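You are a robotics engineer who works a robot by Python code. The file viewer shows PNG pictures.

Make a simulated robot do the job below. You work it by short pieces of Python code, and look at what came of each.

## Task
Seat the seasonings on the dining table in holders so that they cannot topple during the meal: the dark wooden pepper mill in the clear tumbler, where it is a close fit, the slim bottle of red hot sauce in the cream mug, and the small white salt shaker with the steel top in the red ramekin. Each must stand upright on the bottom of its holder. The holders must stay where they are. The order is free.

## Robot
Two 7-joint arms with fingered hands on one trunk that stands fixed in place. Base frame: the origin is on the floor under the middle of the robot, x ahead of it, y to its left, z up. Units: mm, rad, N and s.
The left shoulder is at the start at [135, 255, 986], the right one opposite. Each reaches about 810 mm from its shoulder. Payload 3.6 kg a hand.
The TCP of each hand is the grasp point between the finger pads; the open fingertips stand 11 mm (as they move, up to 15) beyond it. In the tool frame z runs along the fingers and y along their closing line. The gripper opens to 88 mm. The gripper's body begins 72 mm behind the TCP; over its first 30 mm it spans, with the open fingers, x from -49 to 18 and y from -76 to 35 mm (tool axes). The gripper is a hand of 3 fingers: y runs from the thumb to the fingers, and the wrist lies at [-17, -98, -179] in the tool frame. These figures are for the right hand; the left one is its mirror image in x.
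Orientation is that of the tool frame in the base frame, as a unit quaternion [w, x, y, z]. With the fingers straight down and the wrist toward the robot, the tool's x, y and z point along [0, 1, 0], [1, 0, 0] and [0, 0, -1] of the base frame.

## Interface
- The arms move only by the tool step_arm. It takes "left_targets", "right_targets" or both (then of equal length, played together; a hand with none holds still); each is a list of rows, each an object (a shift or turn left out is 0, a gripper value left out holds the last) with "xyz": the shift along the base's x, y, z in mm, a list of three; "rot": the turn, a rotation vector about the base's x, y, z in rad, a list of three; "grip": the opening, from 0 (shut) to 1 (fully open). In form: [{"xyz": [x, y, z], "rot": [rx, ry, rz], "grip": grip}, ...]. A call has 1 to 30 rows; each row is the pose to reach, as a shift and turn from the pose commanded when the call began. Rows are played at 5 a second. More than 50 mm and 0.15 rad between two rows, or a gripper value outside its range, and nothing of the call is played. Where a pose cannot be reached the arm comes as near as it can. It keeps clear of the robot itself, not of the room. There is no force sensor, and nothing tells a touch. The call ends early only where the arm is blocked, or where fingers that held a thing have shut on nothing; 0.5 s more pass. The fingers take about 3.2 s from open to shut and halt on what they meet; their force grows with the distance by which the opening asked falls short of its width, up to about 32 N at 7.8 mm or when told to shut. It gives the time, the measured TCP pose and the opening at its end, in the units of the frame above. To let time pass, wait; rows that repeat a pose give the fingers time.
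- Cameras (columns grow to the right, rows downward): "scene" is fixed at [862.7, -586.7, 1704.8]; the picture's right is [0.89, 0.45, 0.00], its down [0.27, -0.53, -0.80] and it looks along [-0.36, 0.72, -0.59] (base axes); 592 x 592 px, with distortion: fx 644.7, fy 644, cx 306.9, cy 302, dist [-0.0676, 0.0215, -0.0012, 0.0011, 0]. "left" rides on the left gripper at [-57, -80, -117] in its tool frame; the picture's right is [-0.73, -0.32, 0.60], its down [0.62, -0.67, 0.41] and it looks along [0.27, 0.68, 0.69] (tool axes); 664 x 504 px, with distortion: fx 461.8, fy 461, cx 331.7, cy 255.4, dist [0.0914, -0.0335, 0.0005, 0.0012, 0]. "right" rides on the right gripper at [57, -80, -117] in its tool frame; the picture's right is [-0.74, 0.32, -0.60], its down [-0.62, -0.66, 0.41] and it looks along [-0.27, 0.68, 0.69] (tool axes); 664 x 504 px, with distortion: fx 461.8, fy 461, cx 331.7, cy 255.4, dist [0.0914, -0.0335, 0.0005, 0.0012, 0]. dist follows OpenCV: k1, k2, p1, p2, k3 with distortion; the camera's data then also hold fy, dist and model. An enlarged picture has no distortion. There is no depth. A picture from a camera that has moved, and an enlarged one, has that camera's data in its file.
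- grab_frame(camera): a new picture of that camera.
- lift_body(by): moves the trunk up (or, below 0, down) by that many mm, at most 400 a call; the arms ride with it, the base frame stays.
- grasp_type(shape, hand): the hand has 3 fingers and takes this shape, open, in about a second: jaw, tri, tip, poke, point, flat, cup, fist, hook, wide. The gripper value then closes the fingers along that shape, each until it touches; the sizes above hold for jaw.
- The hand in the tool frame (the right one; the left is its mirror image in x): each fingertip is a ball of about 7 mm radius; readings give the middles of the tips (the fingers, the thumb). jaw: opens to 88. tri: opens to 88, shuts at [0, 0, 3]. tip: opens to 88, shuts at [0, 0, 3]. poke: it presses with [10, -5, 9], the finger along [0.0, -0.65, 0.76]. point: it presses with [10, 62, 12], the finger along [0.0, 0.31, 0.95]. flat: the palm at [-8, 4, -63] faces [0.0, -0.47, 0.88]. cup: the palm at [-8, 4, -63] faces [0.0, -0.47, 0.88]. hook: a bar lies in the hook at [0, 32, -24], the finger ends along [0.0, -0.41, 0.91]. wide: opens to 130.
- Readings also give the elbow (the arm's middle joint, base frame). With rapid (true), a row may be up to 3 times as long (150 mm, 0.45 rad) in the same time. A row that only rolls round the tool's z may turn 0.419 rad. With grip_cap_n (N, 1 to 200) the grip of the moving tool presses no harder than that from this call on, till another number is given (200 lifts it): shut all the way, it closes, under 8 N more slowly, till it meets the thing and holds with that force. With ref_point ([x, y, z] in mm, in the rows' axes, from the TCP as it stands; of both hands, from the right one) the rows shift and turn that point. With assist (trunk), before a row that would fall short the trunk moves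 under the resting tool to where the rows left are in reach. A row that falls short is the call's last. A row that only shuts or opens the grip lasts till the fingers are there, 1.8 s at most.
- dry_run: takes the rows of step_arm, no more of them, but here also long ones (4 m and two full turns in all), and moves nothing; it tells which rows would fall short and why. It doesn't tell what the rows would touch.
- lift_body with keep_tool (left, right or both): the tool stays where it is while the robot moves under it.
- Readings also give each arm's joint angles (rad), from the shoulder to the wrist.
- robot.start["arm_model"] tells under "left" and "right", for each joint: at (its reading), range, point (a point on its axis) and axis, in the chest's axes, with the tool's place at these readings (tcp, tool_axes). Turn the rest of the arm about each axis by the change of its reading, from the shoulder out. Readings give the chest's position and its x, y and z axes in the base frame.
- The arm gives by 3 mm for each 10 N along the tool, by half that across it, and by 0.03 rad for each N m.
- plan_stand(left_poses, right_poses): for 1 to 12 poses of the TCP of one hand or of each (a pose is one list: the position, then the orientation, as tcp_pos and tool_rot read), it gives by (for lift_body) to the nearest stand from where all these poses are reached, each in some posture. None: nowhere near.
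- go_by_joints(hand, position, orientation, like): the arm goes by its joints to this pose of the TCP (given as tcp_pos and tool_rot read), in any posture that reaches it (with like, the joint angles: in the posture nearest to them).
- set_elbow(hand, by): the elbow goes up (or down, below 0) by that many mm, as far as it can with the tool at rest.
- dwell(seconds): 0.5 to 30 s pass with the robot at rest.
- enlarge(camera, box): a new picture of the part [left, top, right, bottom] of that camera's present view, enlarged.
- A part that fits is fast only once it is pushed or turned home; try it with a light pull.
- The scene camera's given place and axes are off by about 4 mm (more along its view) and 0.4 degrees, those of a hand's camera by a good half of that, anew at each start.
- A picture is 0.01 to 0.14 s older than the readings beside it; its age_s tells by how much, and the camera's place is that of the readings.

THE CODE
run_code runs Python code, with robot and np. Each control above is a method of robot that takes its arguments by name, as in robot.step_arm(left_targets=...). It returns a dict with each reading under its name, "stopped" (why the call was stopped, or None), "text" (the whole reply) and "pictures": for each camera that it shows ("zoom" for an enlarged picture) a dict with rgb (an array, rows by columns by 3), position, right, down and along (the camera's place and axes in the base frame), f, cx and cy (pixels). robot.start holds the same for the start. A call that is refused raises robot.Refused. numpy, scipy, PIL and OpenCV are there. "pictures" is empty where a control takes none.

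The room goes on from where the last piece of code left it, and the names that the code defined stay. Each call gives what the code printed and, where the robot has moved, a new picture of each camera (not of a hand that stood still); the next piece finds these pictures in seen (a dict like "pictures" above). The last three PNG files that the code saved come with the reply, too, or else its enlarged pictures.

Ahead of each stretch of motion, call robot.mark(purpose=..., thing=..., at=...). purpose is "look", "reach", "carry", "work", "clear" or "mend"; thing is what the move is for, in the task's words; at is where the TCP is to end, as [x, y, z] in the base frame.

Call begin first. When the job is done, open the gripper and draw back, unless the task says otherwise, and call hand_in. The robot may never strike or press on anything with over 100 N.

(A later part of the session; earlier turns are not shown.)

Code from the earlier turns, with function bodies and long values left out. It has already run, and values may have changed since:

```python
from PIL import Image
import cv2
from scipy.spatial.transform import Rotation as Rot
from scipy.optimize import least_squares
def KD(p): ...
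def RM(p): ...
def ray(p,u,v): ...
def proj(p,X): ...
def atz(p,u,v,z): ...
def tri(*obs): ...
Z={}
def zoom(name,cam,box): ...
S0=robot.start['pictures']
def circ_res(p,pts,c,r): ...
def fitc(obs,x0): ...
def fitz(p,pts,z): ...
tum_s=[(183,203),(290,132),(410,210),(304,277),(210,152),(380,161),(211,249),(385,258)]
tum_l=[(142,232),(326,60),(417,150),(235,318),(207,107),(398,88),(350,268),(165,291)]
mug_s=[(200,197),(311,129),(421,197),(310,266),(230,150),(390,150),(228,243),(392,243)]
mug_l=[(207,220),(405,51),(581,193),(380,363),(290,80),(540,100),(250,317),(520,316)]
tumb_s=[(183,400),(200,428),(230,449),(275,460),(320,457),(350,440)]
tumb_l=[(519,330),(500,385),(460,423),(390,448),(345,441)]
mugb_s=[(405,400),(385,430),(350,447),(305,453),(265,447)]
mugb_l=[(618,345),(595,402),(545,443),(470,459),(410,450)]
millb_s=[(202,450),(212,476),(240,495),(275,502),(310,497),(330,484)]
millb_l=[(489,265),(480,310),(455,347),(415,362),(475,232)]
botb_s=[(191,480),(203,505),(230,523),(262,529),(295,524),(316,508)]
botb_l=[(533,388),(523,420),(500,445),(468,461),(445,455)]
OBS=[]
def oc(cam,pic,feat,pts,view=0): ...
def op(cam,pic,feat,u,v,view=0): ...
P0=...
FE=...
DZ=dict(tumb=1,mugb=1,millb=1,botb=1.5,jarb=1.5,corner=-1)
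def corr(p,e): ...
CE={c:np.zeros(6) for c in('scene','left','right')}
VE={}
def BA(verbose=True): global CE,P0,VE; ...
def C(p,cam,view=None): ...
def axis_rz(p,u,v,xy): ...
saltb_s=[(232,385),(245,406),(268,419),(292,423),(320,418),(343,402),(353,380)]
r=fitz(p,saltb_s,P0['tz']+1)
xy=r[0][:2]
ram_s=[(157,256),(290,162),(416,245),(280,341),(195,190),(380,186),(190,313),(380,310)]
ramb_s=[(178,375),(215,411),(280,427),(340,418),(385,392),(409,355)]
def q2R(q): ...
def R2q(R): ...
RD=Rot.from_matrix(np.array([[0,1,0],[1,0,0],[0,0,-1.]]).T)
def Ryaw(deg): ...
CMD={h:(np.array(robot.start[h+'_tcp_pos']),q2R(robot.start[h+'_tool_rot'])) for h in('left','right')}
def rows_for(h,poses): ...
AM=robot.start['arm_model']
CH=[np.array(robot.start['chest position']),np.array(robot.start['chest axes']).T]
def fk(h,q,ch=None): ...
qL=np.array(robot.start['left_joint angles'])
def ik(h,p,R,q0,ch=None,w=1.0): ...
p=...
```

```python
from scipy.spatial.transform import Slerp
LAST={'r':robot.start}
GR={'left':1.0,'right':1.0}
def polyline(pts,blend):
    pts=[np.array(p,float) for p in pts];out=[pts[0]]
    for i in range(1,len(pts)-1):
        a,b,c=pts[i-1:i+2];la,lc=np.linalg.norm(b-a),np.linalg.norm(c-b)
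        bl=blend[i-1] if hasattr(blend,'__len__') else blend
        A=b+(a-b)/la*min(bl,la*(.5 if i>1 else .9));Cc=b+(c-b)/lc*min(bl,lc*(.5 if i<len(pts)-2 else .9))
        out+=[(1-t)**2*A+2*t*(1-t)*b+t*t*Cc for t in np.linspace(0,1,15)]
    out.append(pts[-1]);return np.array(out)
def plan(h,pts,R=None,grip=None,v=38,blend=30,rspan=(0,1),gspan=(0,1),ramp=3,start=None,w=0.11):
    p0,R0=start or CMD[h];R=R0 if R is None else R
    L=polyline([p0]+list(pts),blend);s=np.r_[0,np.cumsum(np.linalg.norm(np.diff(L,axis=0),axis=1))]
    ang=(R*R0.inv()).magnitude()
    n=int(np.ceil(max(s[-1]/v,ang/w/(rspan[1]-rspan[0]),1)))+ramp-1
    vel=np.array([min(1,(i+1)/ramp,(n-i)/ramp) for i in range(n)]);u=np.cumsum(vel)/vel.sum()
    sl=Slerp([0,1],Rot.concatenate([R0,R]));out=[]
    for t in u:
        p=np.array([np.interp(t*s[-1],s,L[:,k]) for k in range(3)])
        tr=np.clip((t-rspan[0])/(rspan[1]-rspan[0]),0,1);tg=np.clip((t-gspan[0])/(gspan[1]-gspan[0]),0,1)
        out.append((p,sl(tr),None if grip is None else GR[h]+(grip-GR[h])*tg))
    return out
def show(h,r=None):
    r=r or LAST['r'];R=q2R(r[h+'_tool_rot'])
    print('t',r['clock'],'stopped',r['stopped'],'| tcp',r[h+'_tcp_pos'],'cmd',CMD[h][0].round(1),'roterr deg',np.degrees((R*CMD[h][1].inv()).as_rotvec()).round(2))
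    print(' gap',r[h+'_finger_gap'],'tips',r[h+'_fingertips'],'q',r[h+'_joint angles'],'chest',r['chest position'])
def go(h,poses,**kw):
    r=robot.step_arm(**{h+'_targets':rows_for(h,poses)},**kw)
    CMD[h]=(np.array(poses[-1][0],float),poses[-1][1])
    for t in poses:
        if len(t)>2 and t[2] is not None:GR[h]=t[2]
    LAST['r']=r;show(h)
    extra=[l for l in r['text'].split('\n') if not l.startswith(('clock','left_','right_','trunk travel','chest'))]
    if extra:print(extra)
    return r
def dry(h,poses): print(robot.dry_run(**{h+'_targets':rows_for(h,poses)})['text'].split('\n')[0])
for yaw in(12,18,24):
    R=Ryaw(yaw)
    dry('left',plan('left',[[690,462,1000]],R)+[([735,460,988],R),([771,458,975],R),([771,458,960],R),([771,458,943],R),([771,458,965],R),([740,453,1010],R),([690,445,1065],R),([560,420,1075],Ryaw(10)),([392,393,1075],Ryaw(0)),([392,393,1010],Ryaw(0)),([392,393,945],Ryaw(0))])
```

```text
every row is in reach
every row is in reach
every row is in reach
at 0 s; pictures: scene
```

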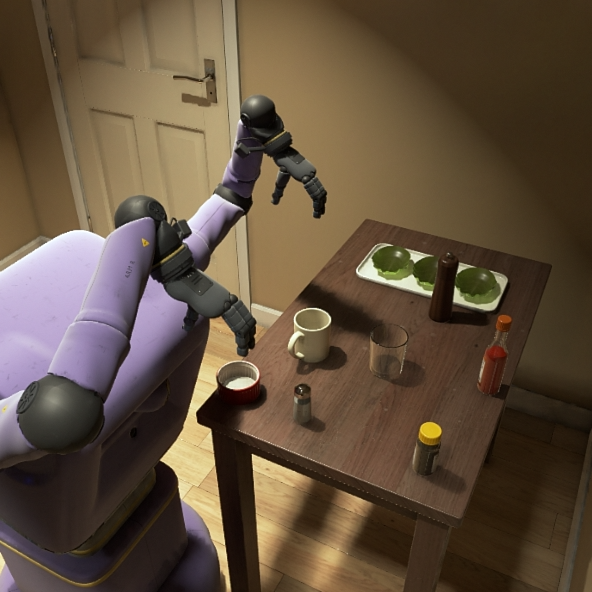

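```python
robot.mark(purpose='reach',thing='slim bottle of red hot sauce',at=[771,458,943])
r=go('left',plan('left',[[715,460,995]],Ryaw(18),grip=0.7,v=40))
```

```text
t 3.8 stopped None | tcp [713.5, 460.4, 997.3] cmd [715. 460. 995.] roterr deg [ 0.19 -0.13 -0.02]
 gap 62.7 tips [[-9.8, 37.6, 3.8], [9.7, 38.4, 3.5], [0.0, -38.4, 2.1]] q [-0.862, 2.271, 1.548, 1.077, 1.344, -1.372, 0.506] chest [121.7, 1.3, 991.0]
["left joints allow a turn about the tool's z of: [0.873, -0.873]"]
at 4 s; pictures: scene, left
```

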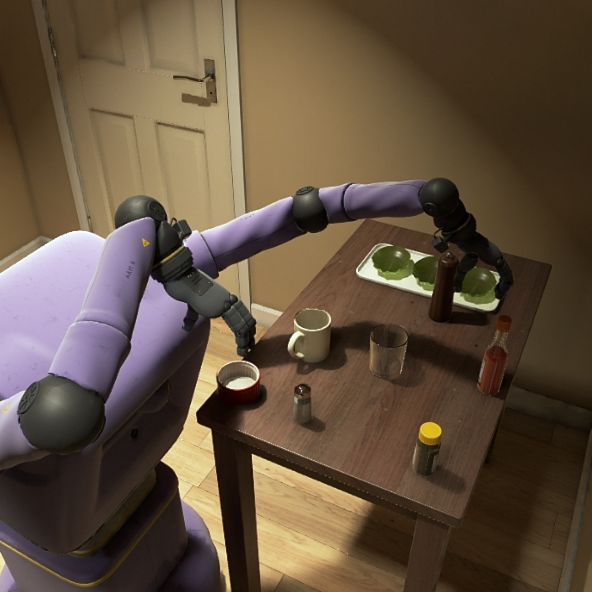

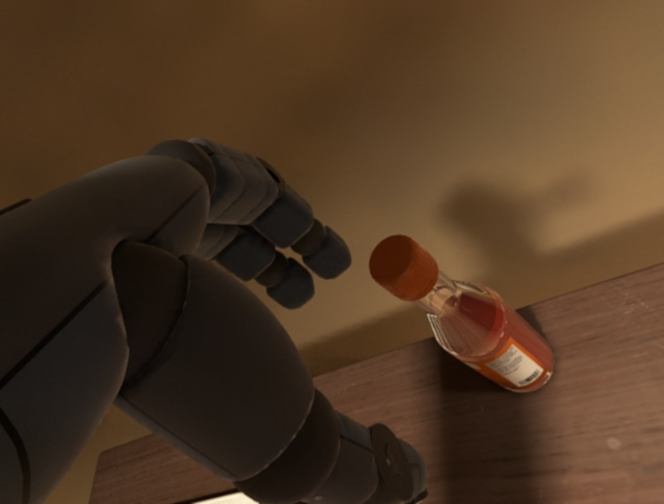

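```python
def circle3(c,r,n=72,R=None):
    t=np.linspace(0,2*np.pi,n,endpoint=False);X=np.c_[r*np.cos(t),r*np.sin(t),0*t]
    if R is not None:X=R.apply(X)
    return X+np.array(c)
def overlay(name,p,circs=(),pts=(),gamma=0.7,sc=1):
    im=(255*(p['rgb']/255.)**gamma).astype(np.uint8).copy()
    if sc!=1: im=cv2.resize(im,None,fx=sc,fy=sc,interpolation=cv2.INTER_CUBIC)
    for c,r in circs:
        for u,v in proj(p,circle3(c,r,36)): cv2.circle(im,(int(round((u+.5)*sc-.5)),int(round((v+.5)*sc-.5))),1,(0,255,255),-1)
    for X in pts:
        u,v=proj(p,X)[0];cv2.drawMarker(im,(int(round((u+.5)*sc-.5)),int(round((v+.5)*sc-.5))),(0,255,0),cv2.MARKER_CROSS,9,1)
    Image.fromarray(im).save(name+'.png')
def tips(h,r=None):
    r=r or LAST['r'];return np.array(r[h+'_tcp_pos'])+q2R(r[h+'_tool_rot']).apply(np.array(r[h+'_fingertips']))
zoom('l1_bot','left',[355,215,575,405]);zoom('s1','scene',[430,235,540,345])
b=[P0['botx'],P0['boty']]
overlay('a',C(Z['l1_bot'],'left'),[(b+[P0['tz']+1.5],22.1),(b+[947],13.3)],[b+[948]])
overlay('b',C(Z['s1'],'scene'),[(b+[947],13.3)],list(tips('left')))
print({k:v for k,v in Z['l1_bot'].items() if k!='rgb'},Z['l1_bot']['rgb'].shape)
print({k:v for k,v in seen['left'].items() if k!='rgb'})
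def intool(h,X,r=None):
    r=r or LAST['r'];return q2R(r[h+'_tool_rot']).inv().apply(np.array(X)-np.array(r[h+'_tcp_pos']))
print(intool('left',seen['left']['position']),intool('left',S0['left']['position'],robot.start))
```

```text
{'position': array([ 653.7,  382.2, 1111.8]), 'right': array([-0.074, -0.796, -0.601]), 'down': array([-0.825,  0.387, -0.412]), 'along': array([ 0.56 ,  0.465, -0.685]), 'f': 1233.5, 'cx': -16.1, 'cy': 108.0, 'age_s': 0.136} (504, 664, 3)
{'position': array([ 653.7,  382.2, 1111.8]), 'right': array([-0.074, -0.796, -0.601]), 'down': array([-0.825,  0.387, -0.412]), 'along': array([ 0.56 ,  0.465, -0.685]), 'f': 461.8, 'cx': 331.7, 'cy': 255.4, 'fy': 461.0, 'dist': array([ 0.091, -0.034,  0.001,  0.001,  0.   ]), 'model': 'radial', 'age_s': 0.136}
[ -55.653  -80.647 -114.893] [ -56.665  -78.365 -116.309]
at 4 s; pictures: a.png, b.png
```

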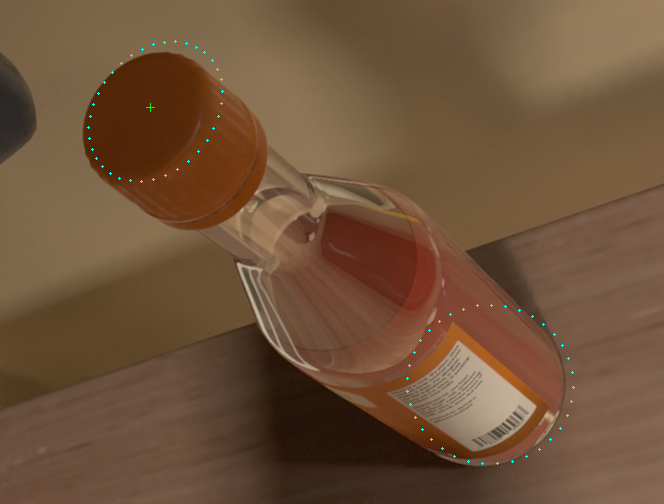

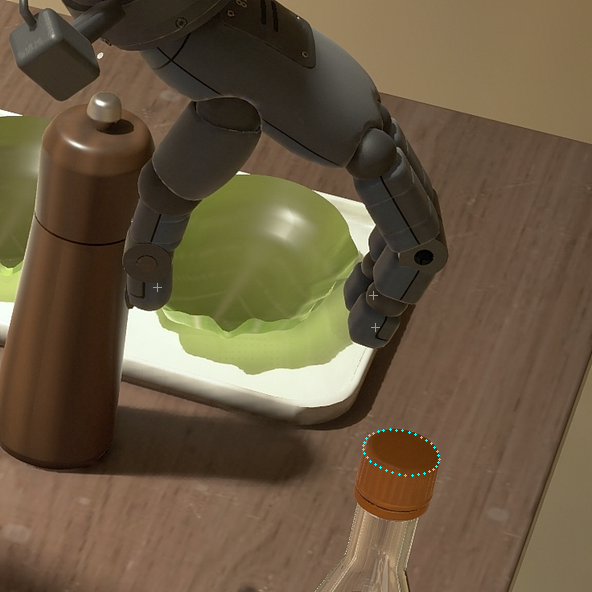

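```python
import inspect
SV=np.array([.8,.8,.8,.0015,.0015,.0015])
def BA(verbose=True):
    global P0,CE,VE
    used={k for o in OBS for k in FE[o[3]]}
    keys=[k for k in P0 if k in used];cams=list(CE)
    views=sorted({(o[1],o[5]) for o in OBS if o[1]!='scene'})
    pre=[]
    for k,cam,pic,feat,pts,view in OBS:
        K,D=KD(pic);x=cv2.undistortPointsIter(pts.reshape(-1,1,2),K,D,None,None,(3,50,1e-9)).reshape(-1,2)
        d=np.c_[x,np.ones(len(x))];pre.append((d/np.linalg.norm(d,axis=1)[:,None],RM(pic),np.array(pic['position'],float)))
    sig={'scene':np.array([3,3,5,.005,.005,.005]),'left':np.array([1.7,1.7,2.8,.003,.003,.003]),'right':np.array([1.7,1.7,2.8,.003,.003,.003])}
    def unpack(x):
        n=len(keys);P=dict(zip(keys,x[:n]));ce={c:x[n+6*i:n+6*i+6]*sig[c] for i,c in enumerate(cams)}
        ve={v:x[n+18+6*i:n+24+6*i]*SV for i,v in enumerate(views)};return P,ce,ve
    def res(x,split=False):
        P,ce,ve=unpack(x);out=[]
        for (k,cam,pic,feat,pts,view),(d,M,o) in zip(OBS,pre):
            e=ce[cam]+ve.get((cam,view),0)
            dd=d@(Rot.from_rotvec(e[3:]).as_matrix().T@M);oo=o+M.T@e[:3]
            f=FE[feat];c=np.array([P[f[0]],P[f[1]],P[f[2]]+DZ.get(feat,0)])
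            if k=='c':
                X=oo+dd*((c[2]-oo[2])/dd[:,2])[:,None]
                out.append((np.hypot(X[:,0]-c[0],X[:,1]-c[1])-P[f[3]])/0.7)
            else:
                w=c-oo;out.append((w-dd[0]*(w@dd[0]))/0.6)
        if split:return out
        return np.concatenate(out+[x[len(keys):]])
    x0=np.r_[[P0[k] for k in keys],np.zeros(18+6*len(views))]
    s=least_squares(res,x0);P,CE,VE=unpack(s.x);P0.update(P)
    sd=np.sqrt(np.diag(np.linalg.pinv(s.jac.T@s.jac)))
    if verbose:
        print(', '.join(f'{k} {P0[k]:.1f}±{sd[i]:.1f}' for i,k in enumerate(keys)))
        for c in CE:print(c,CE[c][:3].round(1),np.degrees(CE[c][3:]).round(2))
        print([(o[1],o[3],o[5],round(float(np.abs(r).max()),1)) for o,r in zip(OBS,res(s.x,True)) if np.abs(r).max()>1.5])
op('left',Z['l1_bot'],'cap',143,115,1)
oc('left',Z['l1_bot'],'botb',[(565,385),(556,423),(530,452),(490,465),(455,459)],1)
BA()
```

```text
tz 763.1±2.4, tumx 556.0±1.8, tumy 420.8±1.7, tumz 853.6±2.2, tumr 40.1±0.2, tumrb 35.4±0.3, mugx 391.4±1.8, mugy 393.7±1.7, mugz 856.6±2.2, mugr 40.0±0.2, mugrb 36.4±0.4, millx 604.6±2.0, milly 651.4±2.1, millrb 26.8±0.4, botx 770.4±2.0, boty 459.3±1.8, botrb 22.0±0.4, botz 947.9±2.2, spx 491.1±1.9, spy 461.6±1.8, jx 717.7±1.9, jy 197.5±1.7, jz 865.5±2.3, jrb 20.3±0.6
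scene [1.6 0.2 3.4] [ 0.09  0.11 -0.57]
left [-0.   0.4 -1.6] [-0.01  0.14 -0.04]
right [0.4 0.5 0.1] [-0.06  0.01 -0.  ]
[]
at 4 s; pictures: none, as the robot has not moved
```

```python
robot.mark(purpose='reach',thing='slim bottle of red hot sauce',at=[772,459,941])
r=go('left',plan('left',[[772,459,973],[772,459,941]],grip=0.6,v=22,blend=14,ramp=2))
zoom('l2_bot','left',[250,230,550,458]);zoom('s2','scene',[450,265,550,365])
b=[P0['botx'],P0['boty']]
overlay('a',C(Z['l2_bot'],'left'),[(b+[P0['tz']+1.5],22.1),(b+[947],13.3)],[b+[948]]+list(tips('left')))
overlay('b',C(Z['s2'],'scene'),[(b+[947],13.3)],list(tips('left')))
print(seen['left']['position'])
```

```text
t 5.5 stopped None | tcp [771.6, 458.9, 942.4] cmd [772. 459. 941.] roterr deg [ 0.19 -0.13 -0.02]
 gap 53.6 tips [[-10.3, 34.3, 3.2], [10.2, 33.8, 3.2], [-0.7, -35.2, 2.8]] q [-0.99, 2.464, 1.524, 0.723, 1.384, -1.203, 0.375] chest [121.9, 1.2, 990.9]
["left joints allow a turn about the tool's z of: [0.349, -0.349]"]
[ 653.7  382.2 1111.8]
at 5 s; pictures: scene, left, a.png, b.png
```

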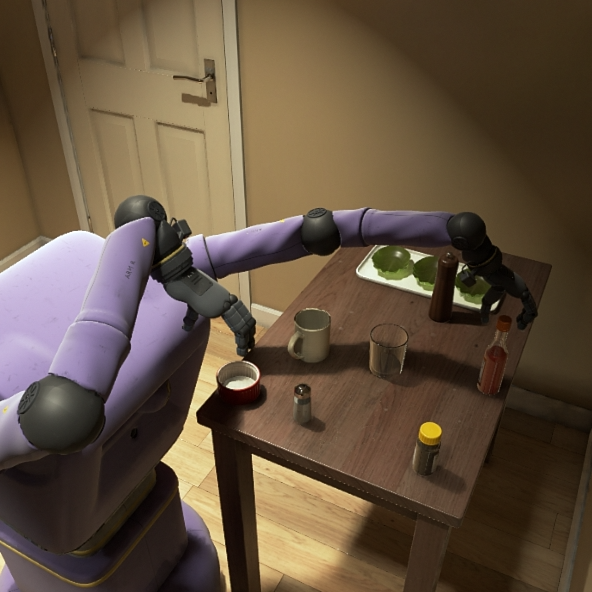

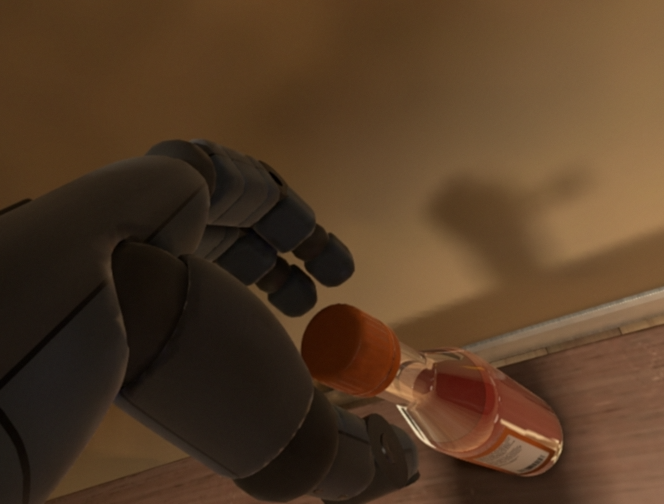

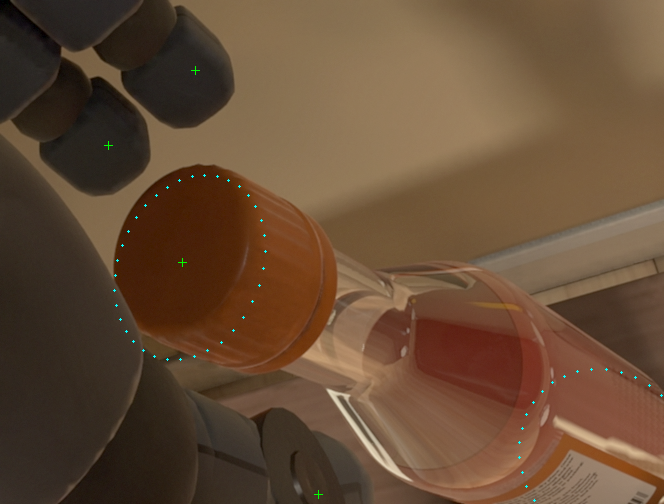

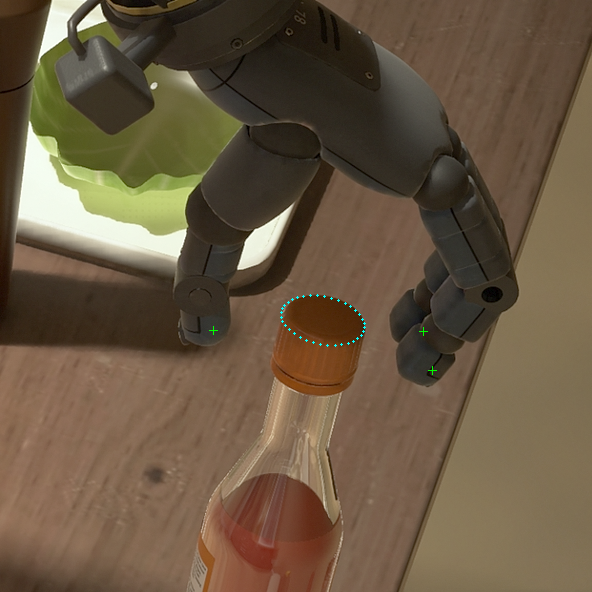

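```python
op('left',Z['l2_bot'],'cap',180,252,2);BA(False)
print(intool('left',[P0['botx'],P0['boty'],P0['botz']]))
robot.mark(purpose='reach',thing='slim bottle of red hot sauce',at=[772,459,941])
r=go('left',[(CMD['left'][0],CMD['left'][1],0.0)],grip_cap_n=22)
zoom('l3_bot','left',[260,240,590,490]);zoom('s3','scene',[435,285,555,405])
b=[P0['botx'],P0['boty']]
overlay('a',C(Z['l3_bot'],'left',2),[(b+[P0['tz']+1.5],22.1),(b+[947],13.3)],[b+[948]]+list(tips('left')))
overlay('b',C(Z['s3'],'scene'),[(b+[P0['tz']+1.5],22.1),(b+[947],13.3)],list(tips('left')))
```

```text
[ 0.82  -0.316 -5.344]
t 7.7 stopped None | tcp [771.2, 458.9, 942.2] cmd [772. 459. 941.] roterr deg [ 0.19 -0.13 -0.02]
 gap 16.4 tips [[-9.9, 14.6, 4.0], [10.6, 14.7, 4.2], [-1.6, -19.1, 2.9]] q [-0.99, 2.463, 1.524, 0.73, 1.384, -1.203, 0.379] chest [122.0, 1.3, 990.9]
["left joints allow a turn about the tool's z of: [0.349, -0.349]"]
at 8 s; pictures: scene, left, a.png, b.png
```

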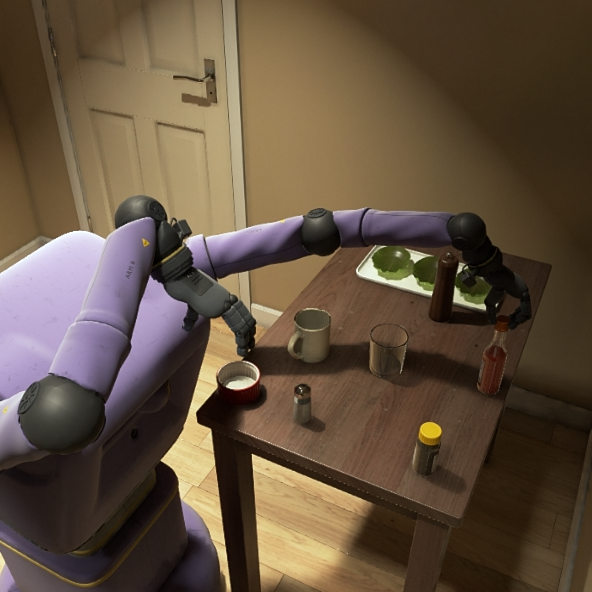

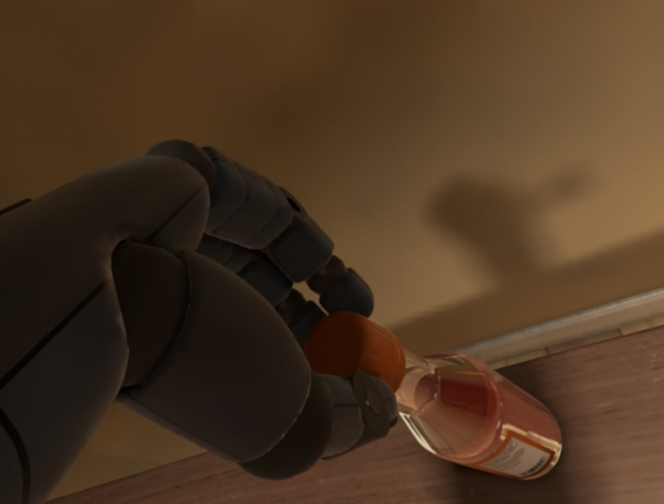

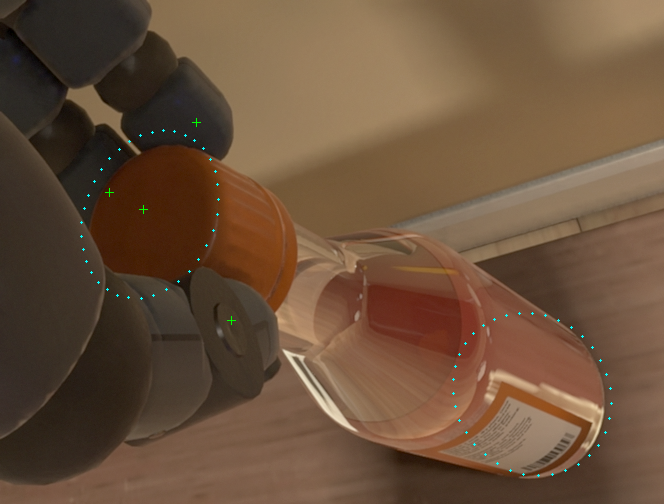

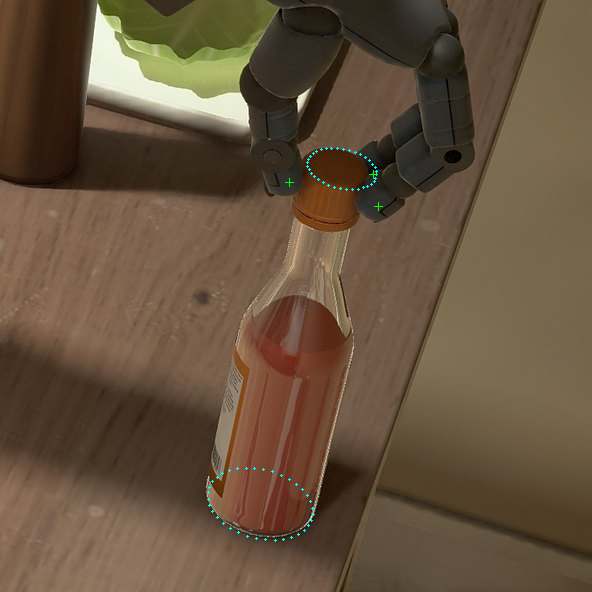

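```python
robot.mark(purpose='carry',thing='slim bottle of red hot sauce',at=[393,394,948])
r=go('left',plan('left',[[771,459,968],[715,450,1040]],v=24,blend=20,ramp=3))
zoom('l4_bot','left',[260,240,590,490]);zoom('s4','scene',[420,225,550,355])
R=q2R(r['left_tool_rot']);T=np.array(r['left_tcp_pos'])
top=T+R.apply([0,-2,-5]);bot=top-[0,0,183.5]
overlay('a',C(Z['l4_bot'],'left'),[(top,13.3),(bot,22)])
overlay('b',C(Z['s4'],'scene'),[(top,13.3),(bot,22)])
```

```text
t 9.5 stopped None | tcp [714.5, 450.8, 1042.0] cmd [ 715.  450. 1040.] roterr deg [ 0.19 -0.13 -0.02]
 gap 15.5 tips [[-9.9, 14.6, 4.0], [10.6, 14.7, 4.2], [-1.6, -19.1, 2.9]] q [-0.799, 2.361, 1.573, 0.948, 1.353, -1.445, 0.449] chest [121.9, 1.4, 991.3]
["left joints allow a turn about the tool's z of: [0.698, -0.698]"]
at 10 s; pictures: scene, left, a.png, b.png
```

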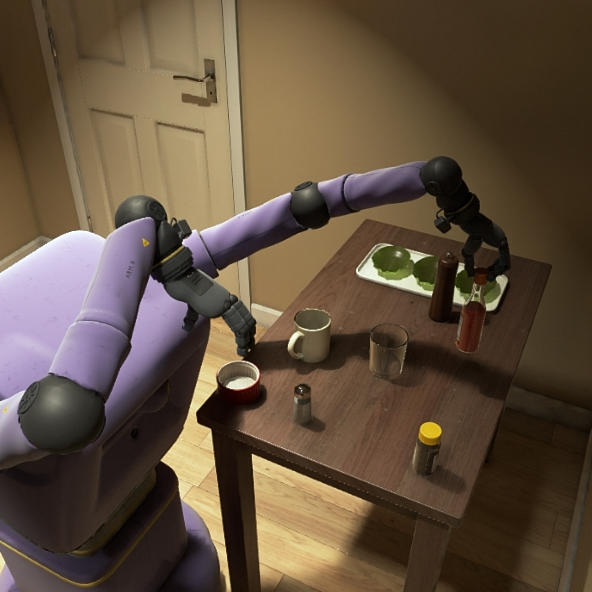

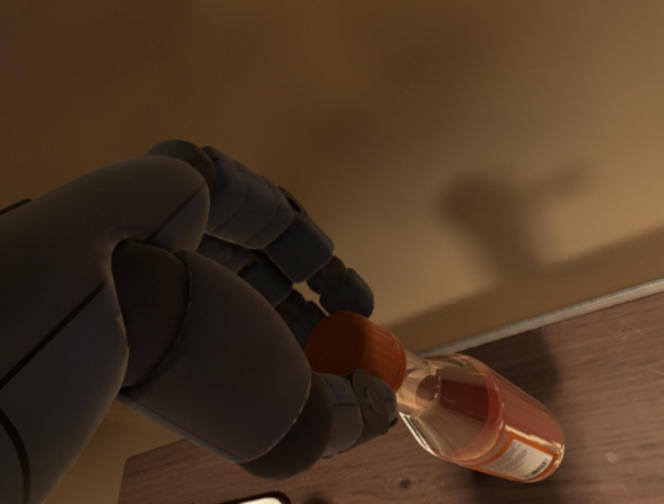

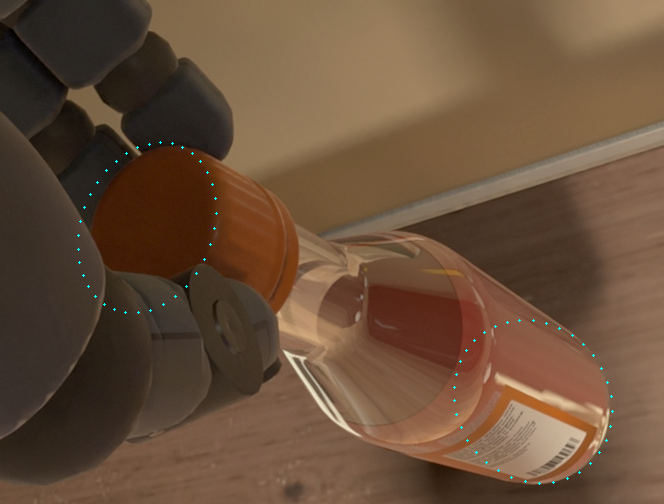

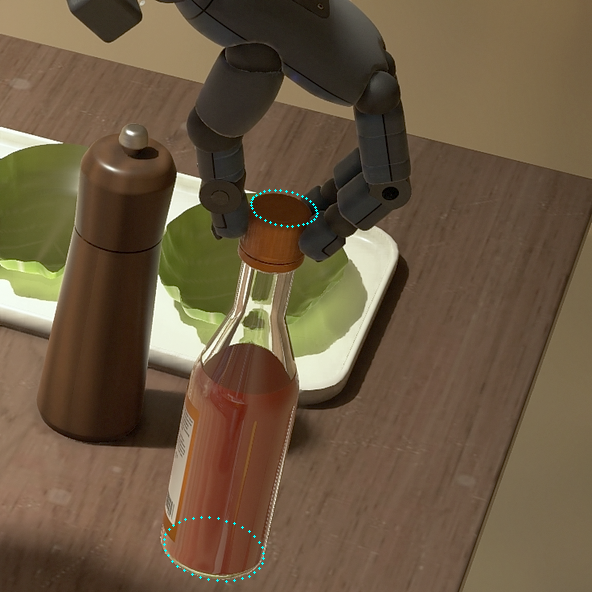

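```python
ps=plan('left',[[665,442,1072],[430,400,1072],[394,393.5,1058]],Ryaw(0),v=32,blend=35,ramp=3)
dry('left',ps+[([394,393.5,z],Ryaw(0)) for z in(1020,980,945)])
```

```text
every row is in reach
at 10 s; pictures: scene
```

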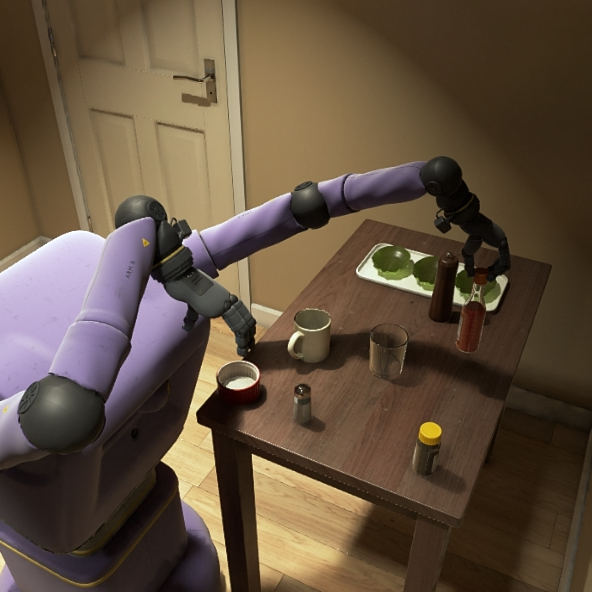

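```python
robot.mark(purpose='carry',thing='slim bottle of red hot sauce',at=[394,394,948])
r=go('left',ps)
zoom('l5','left',[440,334,664,504]);zoom('s5','scene',[240,205,390,355])
R=q2R(r['left_tool_rot']);T=np.array(r['left_tcp_pos'])
top=T+R.apply([0,-2,-5]);bot=top-[0,0,183.5]
mug=[P0['mugx'],P0['mugy'],P0['mugz']]
overlay('a',C(Z['l5'],'left'),[(bot,22),(mug,40)])
overlay('b',C(Z['s5'],'scene'),[(top,13.3),(bot,22),(mug,40)])
```

```text
t 13.2 stopped None | tcp [393.2, 392.6, 1058.3] cmd [ 394.   393.5 1058. ] roterr deg [ 0.16 -0.16  0.32]
 gap 15.5 tips [[-10.4, 14.5, 2.9], [9.7, 15.0, 3.0], [0.0, -19.5, 2.7]] q [-0.393, 1.651, 1.73, 2.161, 1.798, -1.874, 0.709] chest [119.0, 1.1, 990.9]
["left joints allow a turn about the tool's z of: [1.92, -0.349]"]
at 14 s; pictures: scene, left, a.png, b.png
```

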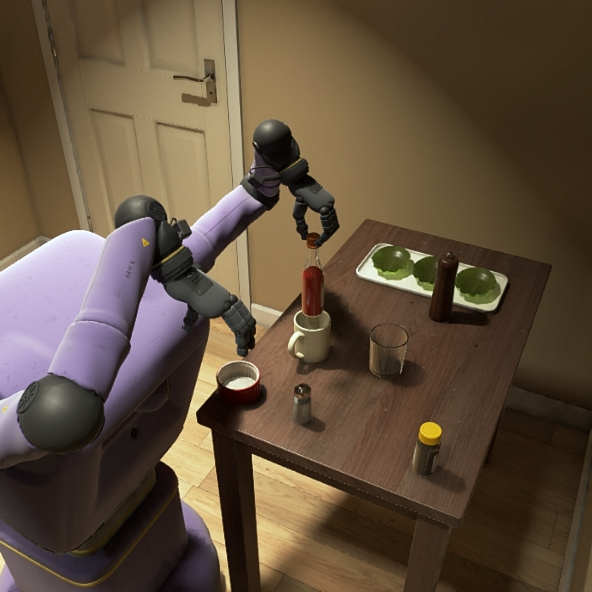

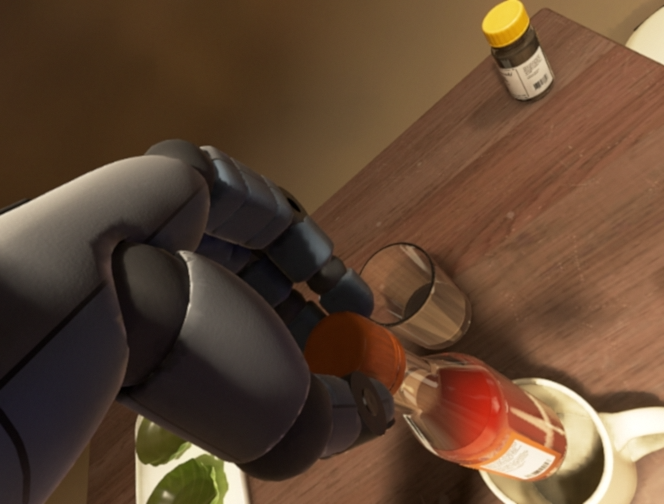

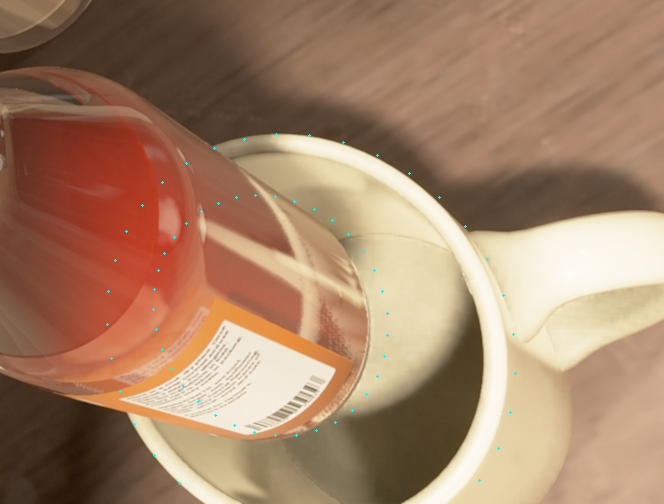

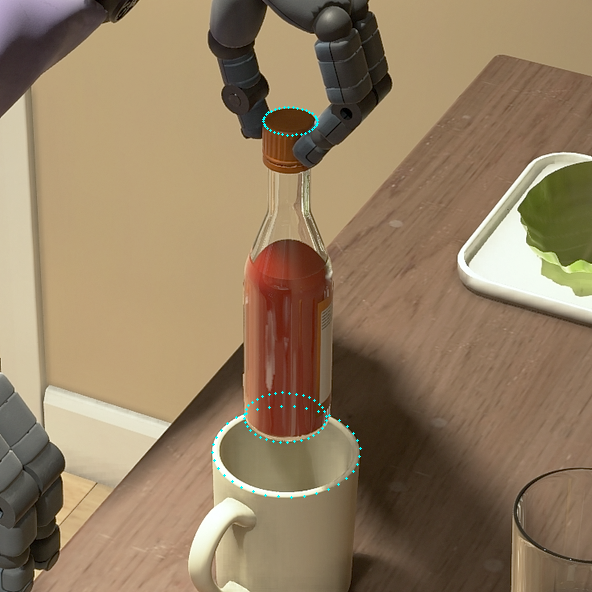

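```python
oc('left',Z['l5'],'mug',[(220,146),(280,133),(350,147),(420,187),(470,240),(508,345),(497,425),(460,487),(135,420),(175,485)],5)
BA(False)
def floorfit(p,pts,xy,z0=770):
    s=least_squares(lambda x:circ_res(p,pts,np.array([xy[0],xy[1],x[0]]),x[1]),[z0,33]);return s.x.round(1),np.abs(s.fun).max().round(1)
mxy=[P0['mugx'],P0['mugy']]
print(floorfit(C(Z['l_mug'],'left',0),[(327,320),(340,272),(380,235),(420,217),(465,211),(510,217),(545,233)],mxy))
print([axis_rz(C(Z['l5'],'left',5),u,v,mxy) for u,v in[(385,233)]],[ (z,np.round(circ_res(C(Z['l5'],'left',5),[(345,237),(385,233),(420,239),(450,252)],np.array(mxy+[z]),0),1)) for z in(765,770,775)])
print(floorfit(C(Z['s_tum'],'scene'),[(190,365),(215,330),(270,313),(330,329),(362,370),(200,400),(235,426),(280,433),(330,422)],[P0['tumx'],P0['tumy']]))
print(P0['tz'],mxy)
zoom('l5_tum','left',[335,232,495,354]);zoom('l5_jar','left',[450,0,590,106])
```

```text
(array([770.5,  33.7]), np.float64(0.5))
[(27.5, 842.2)] [(765, array([35.4, 35.1, 34.7, 34.1])), (770, array([34.2, 34.2, 34.1, 33.8])), (775, array([33.1, 33.4, 33.6, 33.5]))]
(array([773.2,  32.3]), np.float64(1.5))
762.5278411152942 [np.float64(392.1041285583547), np.float64(394.0370922994876)]
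at 14 s; pictures: 057_zoom.png, 058_zoom.png
```

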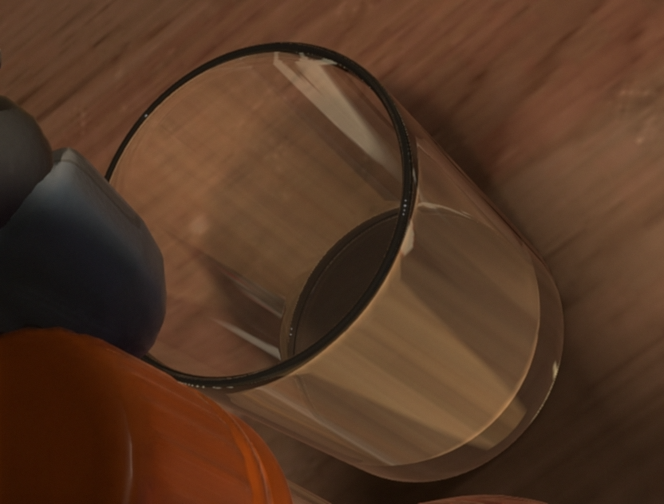

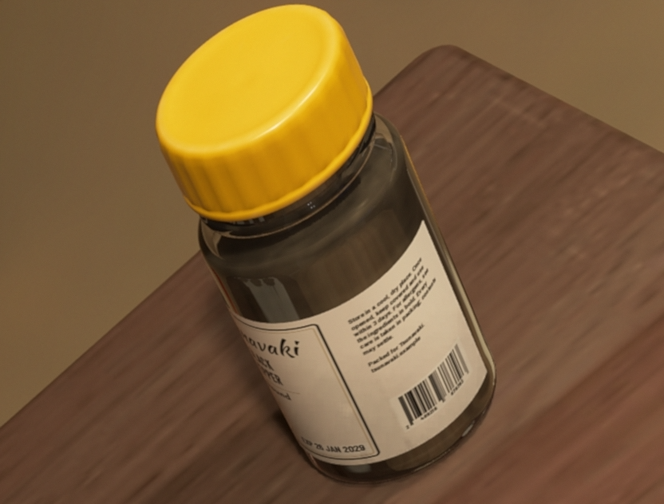

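```python
oc('left',Z['l5_tum'],'tum',[(107,175),(145,111),(210,60),(285,42),(350,58),(400,110),(418,185),(398,260),(345,333),(280,378),(220,391),(170,376)],5)
oc('left',Z['l5_tum'],'tumb',[(564,330),(555,385),(520,438),(470,472),(420,483)],5)
op('left',Z['l5_jar'],'jar',246,76,5)
BA()
robot.mark(purpose='carry',thing='slim bottle of red hot sauce',at=[394,394,948.5])
R=CMD['left'][1]
ps=plan('left',[[394,394,956]],v=22,ramp=2)+[(np.array([394,394,951.]),R),(np.array([394,394,948.5]),R)]
r=go('left',ps)
zoom('l6','left',[260,240,590,490]);zoom('s6','scene',[250,245,370,365])
R=q2R(r['left_tool_rot']);T=np.array(r['left_tcp_pos'])
top=T+R.apply([0,-2,-5]);bot=top-[0,0,183.5]
mug=[P0['mugx'],P0['mugy'],P0['mugz']]
overlay('a',C(Z['l6'],'left'),[(top,13.3),(mug,40)])
overlay('b',C(Z['s6'],'scene'),[(top,13.3),(mug,40)])
```

```text
tz 762.2±2.3, tumx 556.8±1.7, tumy 421.4±1.5, tumz 852.7±2.1, tumr 40.1±0.2, tumrb 35.3±0.3, mugx 392.2±1.7, mugy 394.1±1.5, mugz 855.7±2.1, mugr 39.9±0.2, mugrb 36.5±0.4, millx 605.6±1.9, milly 652.3±1.9, millrb 26.9±0.4, botx 771.4±1.8, boty 459.9±1.6, botrb 22.1±0.3, botz 947.3±2.1, spx 492.0±1.8, spy 462.2±1.6, jx 718.6±1.8, jy 197.7±1.6, jz 864.8±2.1, jrb 20.3±0.4
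scene [1.6 0.6 3. ] [ 0.07  0.14 -0.58]
left [-0.2  0.4 -1.4] [-0.01  0.16 -0.05]
right [0.4 0.4 0.2] [-0.05  0.02  0.  ]
[('left', 'mug', 0, 1.6), ('scene', 'tumb', 0, 1.7), ('left', 'mug', 5, 1.6)]
t 15.9 stopped None | tcp [393.1, 392.7, 949.3] cmd [394.  394.  948.5] roterr deg [ 0.24 -0.08  0.16]
 gap 15.4 tips [[-10.4, 14.5, 2.9], [9.7, 15.0, 3.0], [0.0, -19.5, 2.7]] q [-0.613, 1.384, 1.66, 2.44, 1.635, -1.634, 0.684] chest [119.0, 1.2, 990.5]
["left joints allow a turn about the tool's z of: [3.665, -0.524]"]
at 16 s; pictures: scene, left, a.png, b.png
```

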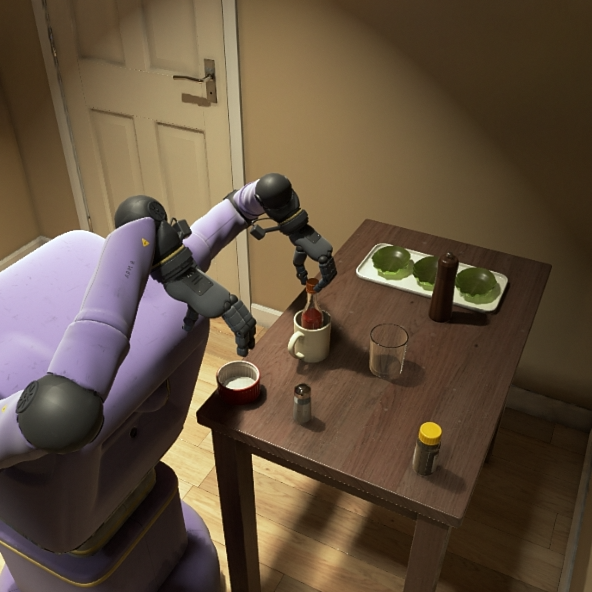

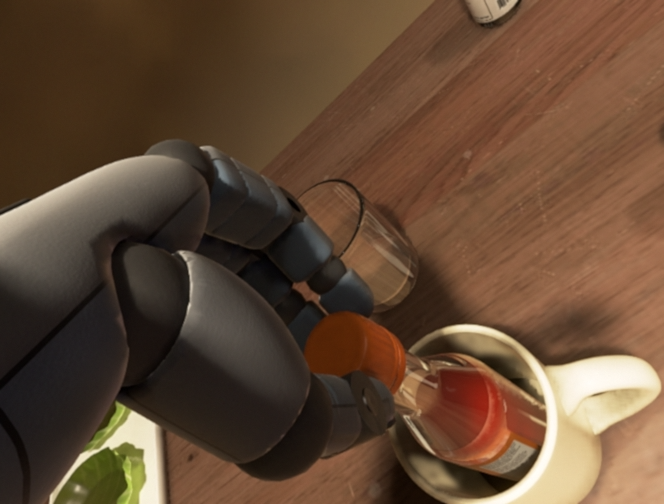

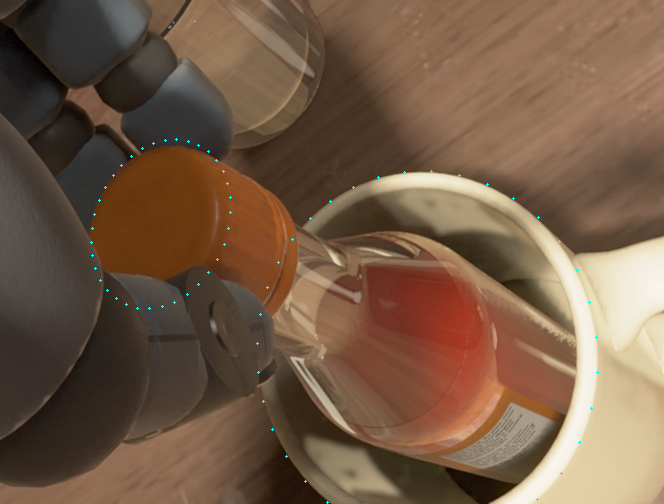

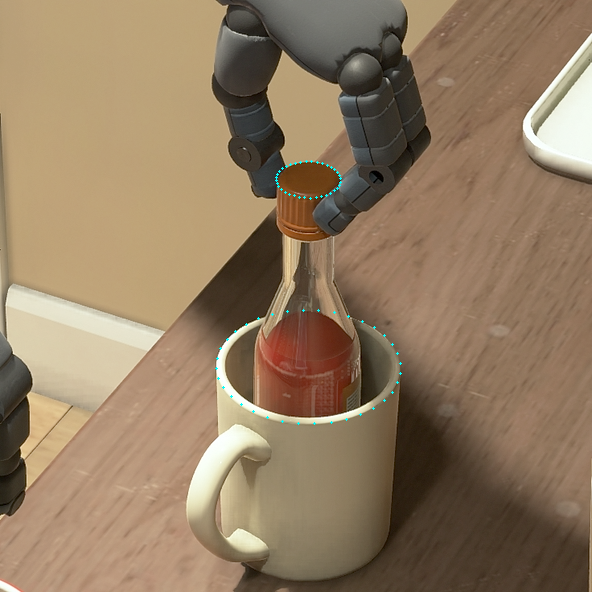

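```python
robot.mark(purpose='clear',thing='slim bottle of red hot sauce',at=[394,394,948.5])
r=go('left',[(CMD['left'][0],CMD['left'][1],0.6)])
zoom('s7','scene',[250,245,370,365])
overlay('a',C(Z['s7'],'scene'),[(top,13.3),(mug,40)])
R=Ryaw(22)
ps=plan('left',[[394,394,1000],[565,612,995]],R,grip=0.88,v=38,blend=25,rspan=(0.15,1),gspan=(0,.7))
dry('left',ps+[([606,652,975],R),([606,652,908],R),([606,652,1030],R),([558,421,1030],Ryaw(10)),([558,421,915],Ryaw(10))])
```

```text
t 17.4 stopped None | tcp [393.0, 392.3, 949.6] cmd [394.  394.  948.5] roterr deg [ 0.24 -0.24  0.32]
 gap 52.4 tips [[-10.2, 34.3, 4.7], [9.8, 34.5, 4.3], [-0.4, -34.5, 3.1]] q [-0.611, 1.384, 1.66, 2.44, 1.635, -1.634, 0.686] chest [118.9, 1.0, 990.6]
["left joints allow a turn about the tool's z of: [3.665, -0.524]"]
every row is in reach
at 17 s; pictures: scene, left, a.png
```

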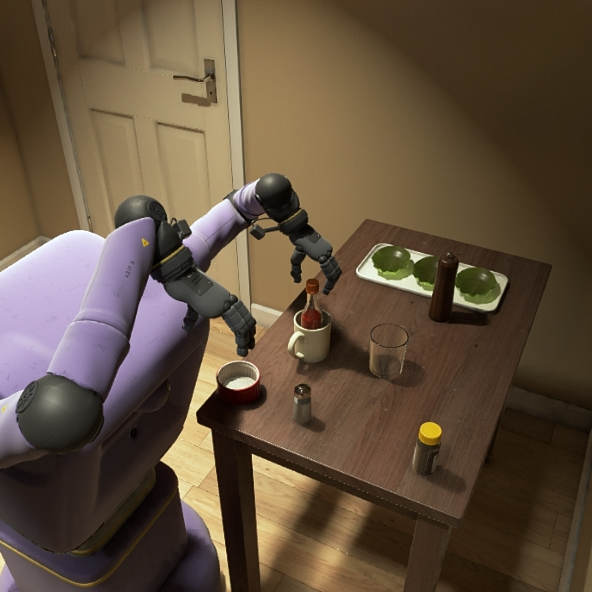

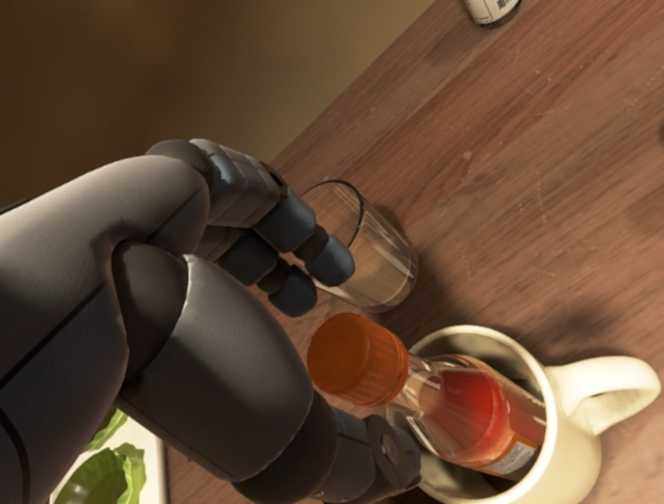

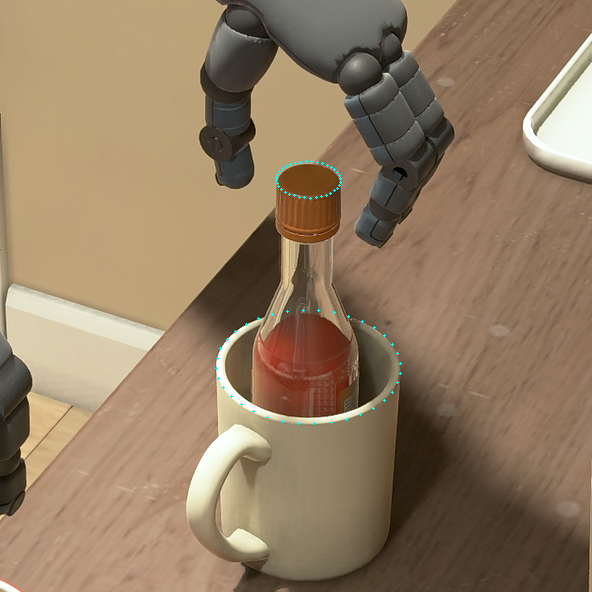

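```python
robot.mark(purpose='reach',thing='dark wooden pepper mill',at=[606,652,908])
r=go('left',ps)
zoom('l8','left',[270,235,550,447]);zoom('s8','scene',[380,200,510,330])
m=[P0['millx'],P0['milly']]
overlay('a',C(Z['l8'],'left'),[(m+[P0['tz']+3],27.2),(m+[880.3],21.8),(m+[916],23.5)],[m+[942]])
overlay('b',C(Z['s8'],'scene'),[(m+[P0['tz']+3],27.2),(m+[880.3],21.8),(m+[916],23.5)],[m+[942]]+list(tips('left')))
```

```text
t 20.2 stopped None | tcp [564.5, 610.4, 996.6] cmd [565. 612. 995.] roterr deg [0.19 0.29 0.02]
 gap 77.3 tips [[-10.8, 45.6, 3.9], [10.3, 46.1, 4.2], [-0.8, -46.9, 1.8]] q [-0.719, 1.778, 1.55, 1.351, 1.342, -1.487, 0.318] chest [119.5, 1.2, 990.4]
["left joints allow a turn about the tool's z of: [1.047, -2.094]"]
at 20 s; pictures: scene, left, a.png, b.png
```

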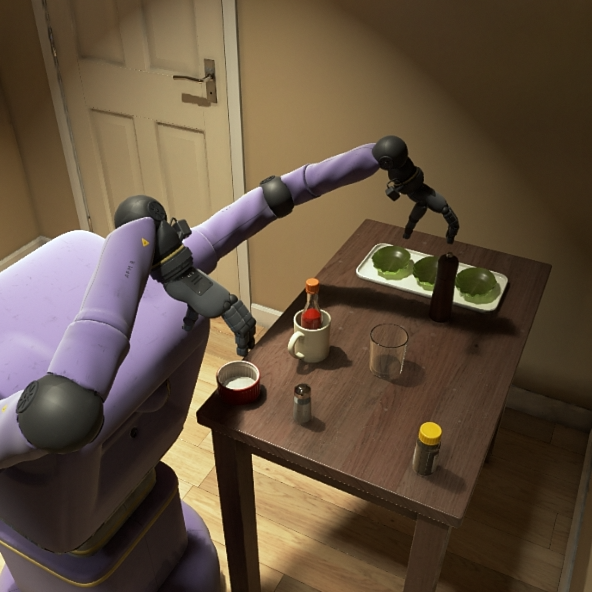

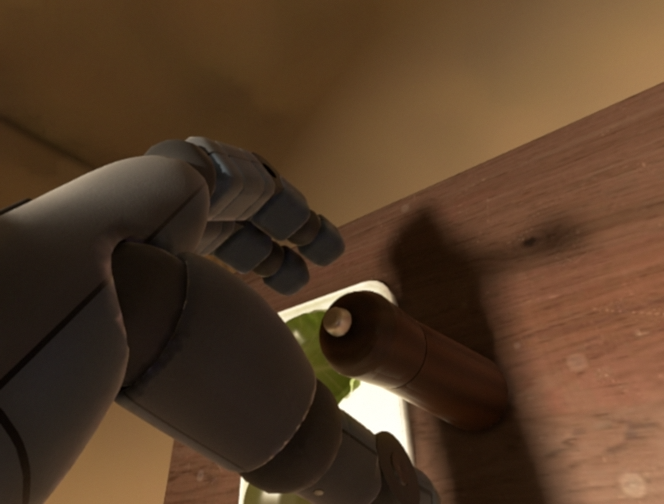

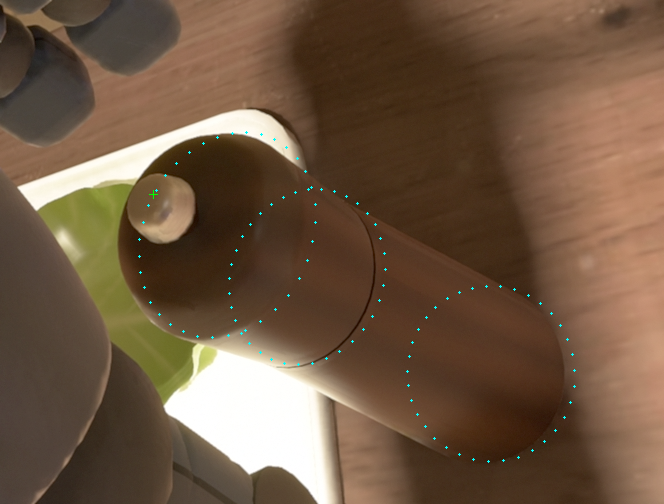

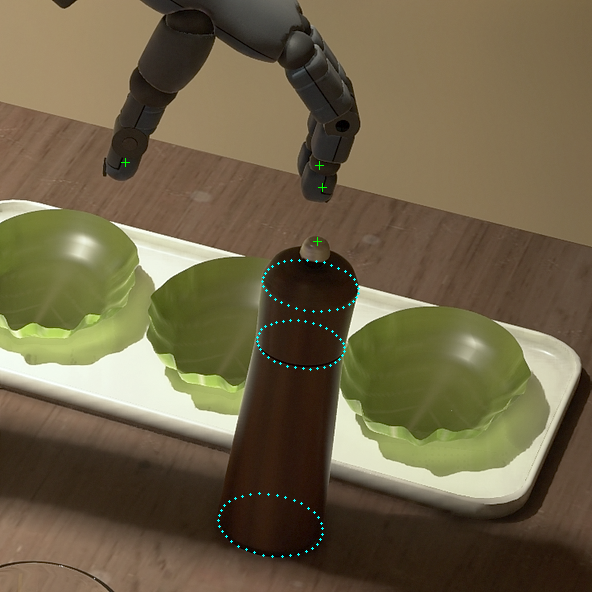

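```python
P0.update(knobz=937,ringz=881,ringr=21.5)
FE.update(knob=('millx','milly','knobz'),ring=('millx','milly','ringz','ringr'))
op('left',Z['l8'],'knob',161,208,8);op('scene',Z['s_mill'],'knob',328,100)
oc('left',Z['l8'],'ring',[(360,216),(372,245),(374,280),(364,316),(343,346),(315,363),(285,368)],8)
oc('scene',Z['s_mill'],'ring',[(252,222),(268,238),(290,247),(312,251),(340,248),(361,237)])
oc('left',Z['l8'],'millb',[(552,315),(566,360),(560,410),(532,447),(490,462)],8)
BA()
print(intool('left',[P0['millx'],P0['milly'],937]), intool('left',Z['l8']['position']))
```

```text
tz 762.0±2.3, tumx 556.0±1.6, tumy 421.9±1.4, tumz 852.6±2.1, tumr 40.1±0.2, tumrb 35.4±0.3, mugx 391.1±1.6, mugy 394.5±1.4, mugz 855.8±2.1, mugr 40.0±0.2, mugrb 36.5±0.4, millx 604.6±1.7, milly 653.4±1.7, millrb 27.0±0.4, botx 770.9±1.7, boty 460.4±1.6, botrb 22.3±0.3, botz 947.2±2.1, spx 491.0±1.7, spy 462.7±1.5, jx 718.1±1.7, jy 197.8±1.5, jz 864.5±2.0, jrb 20.4±0.4, knobz 936.3±2.1, ringz 881.9±2.2, ringr 22.4±0.5
scene [1.4 1.  1.5] [ 0.12  0.12 -0.56]
left [-0.3  0.6 -2.4] [-0.09  0.16 -0.02]
right [0.3 0.6 0.1] [-0.07  0.   -0.01]
[('left', 'mug', 0, 1.6), ('scene', 'tumb', 0, 1.6), ('left', 'mug', 5, 1.6), ('left', 'millb', 8, 2.3)]
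[24.507 53.433 59.544] [ -56.769  -79.449 -115.618]
at 20 s; pictures: none, as the robot has not moved
```

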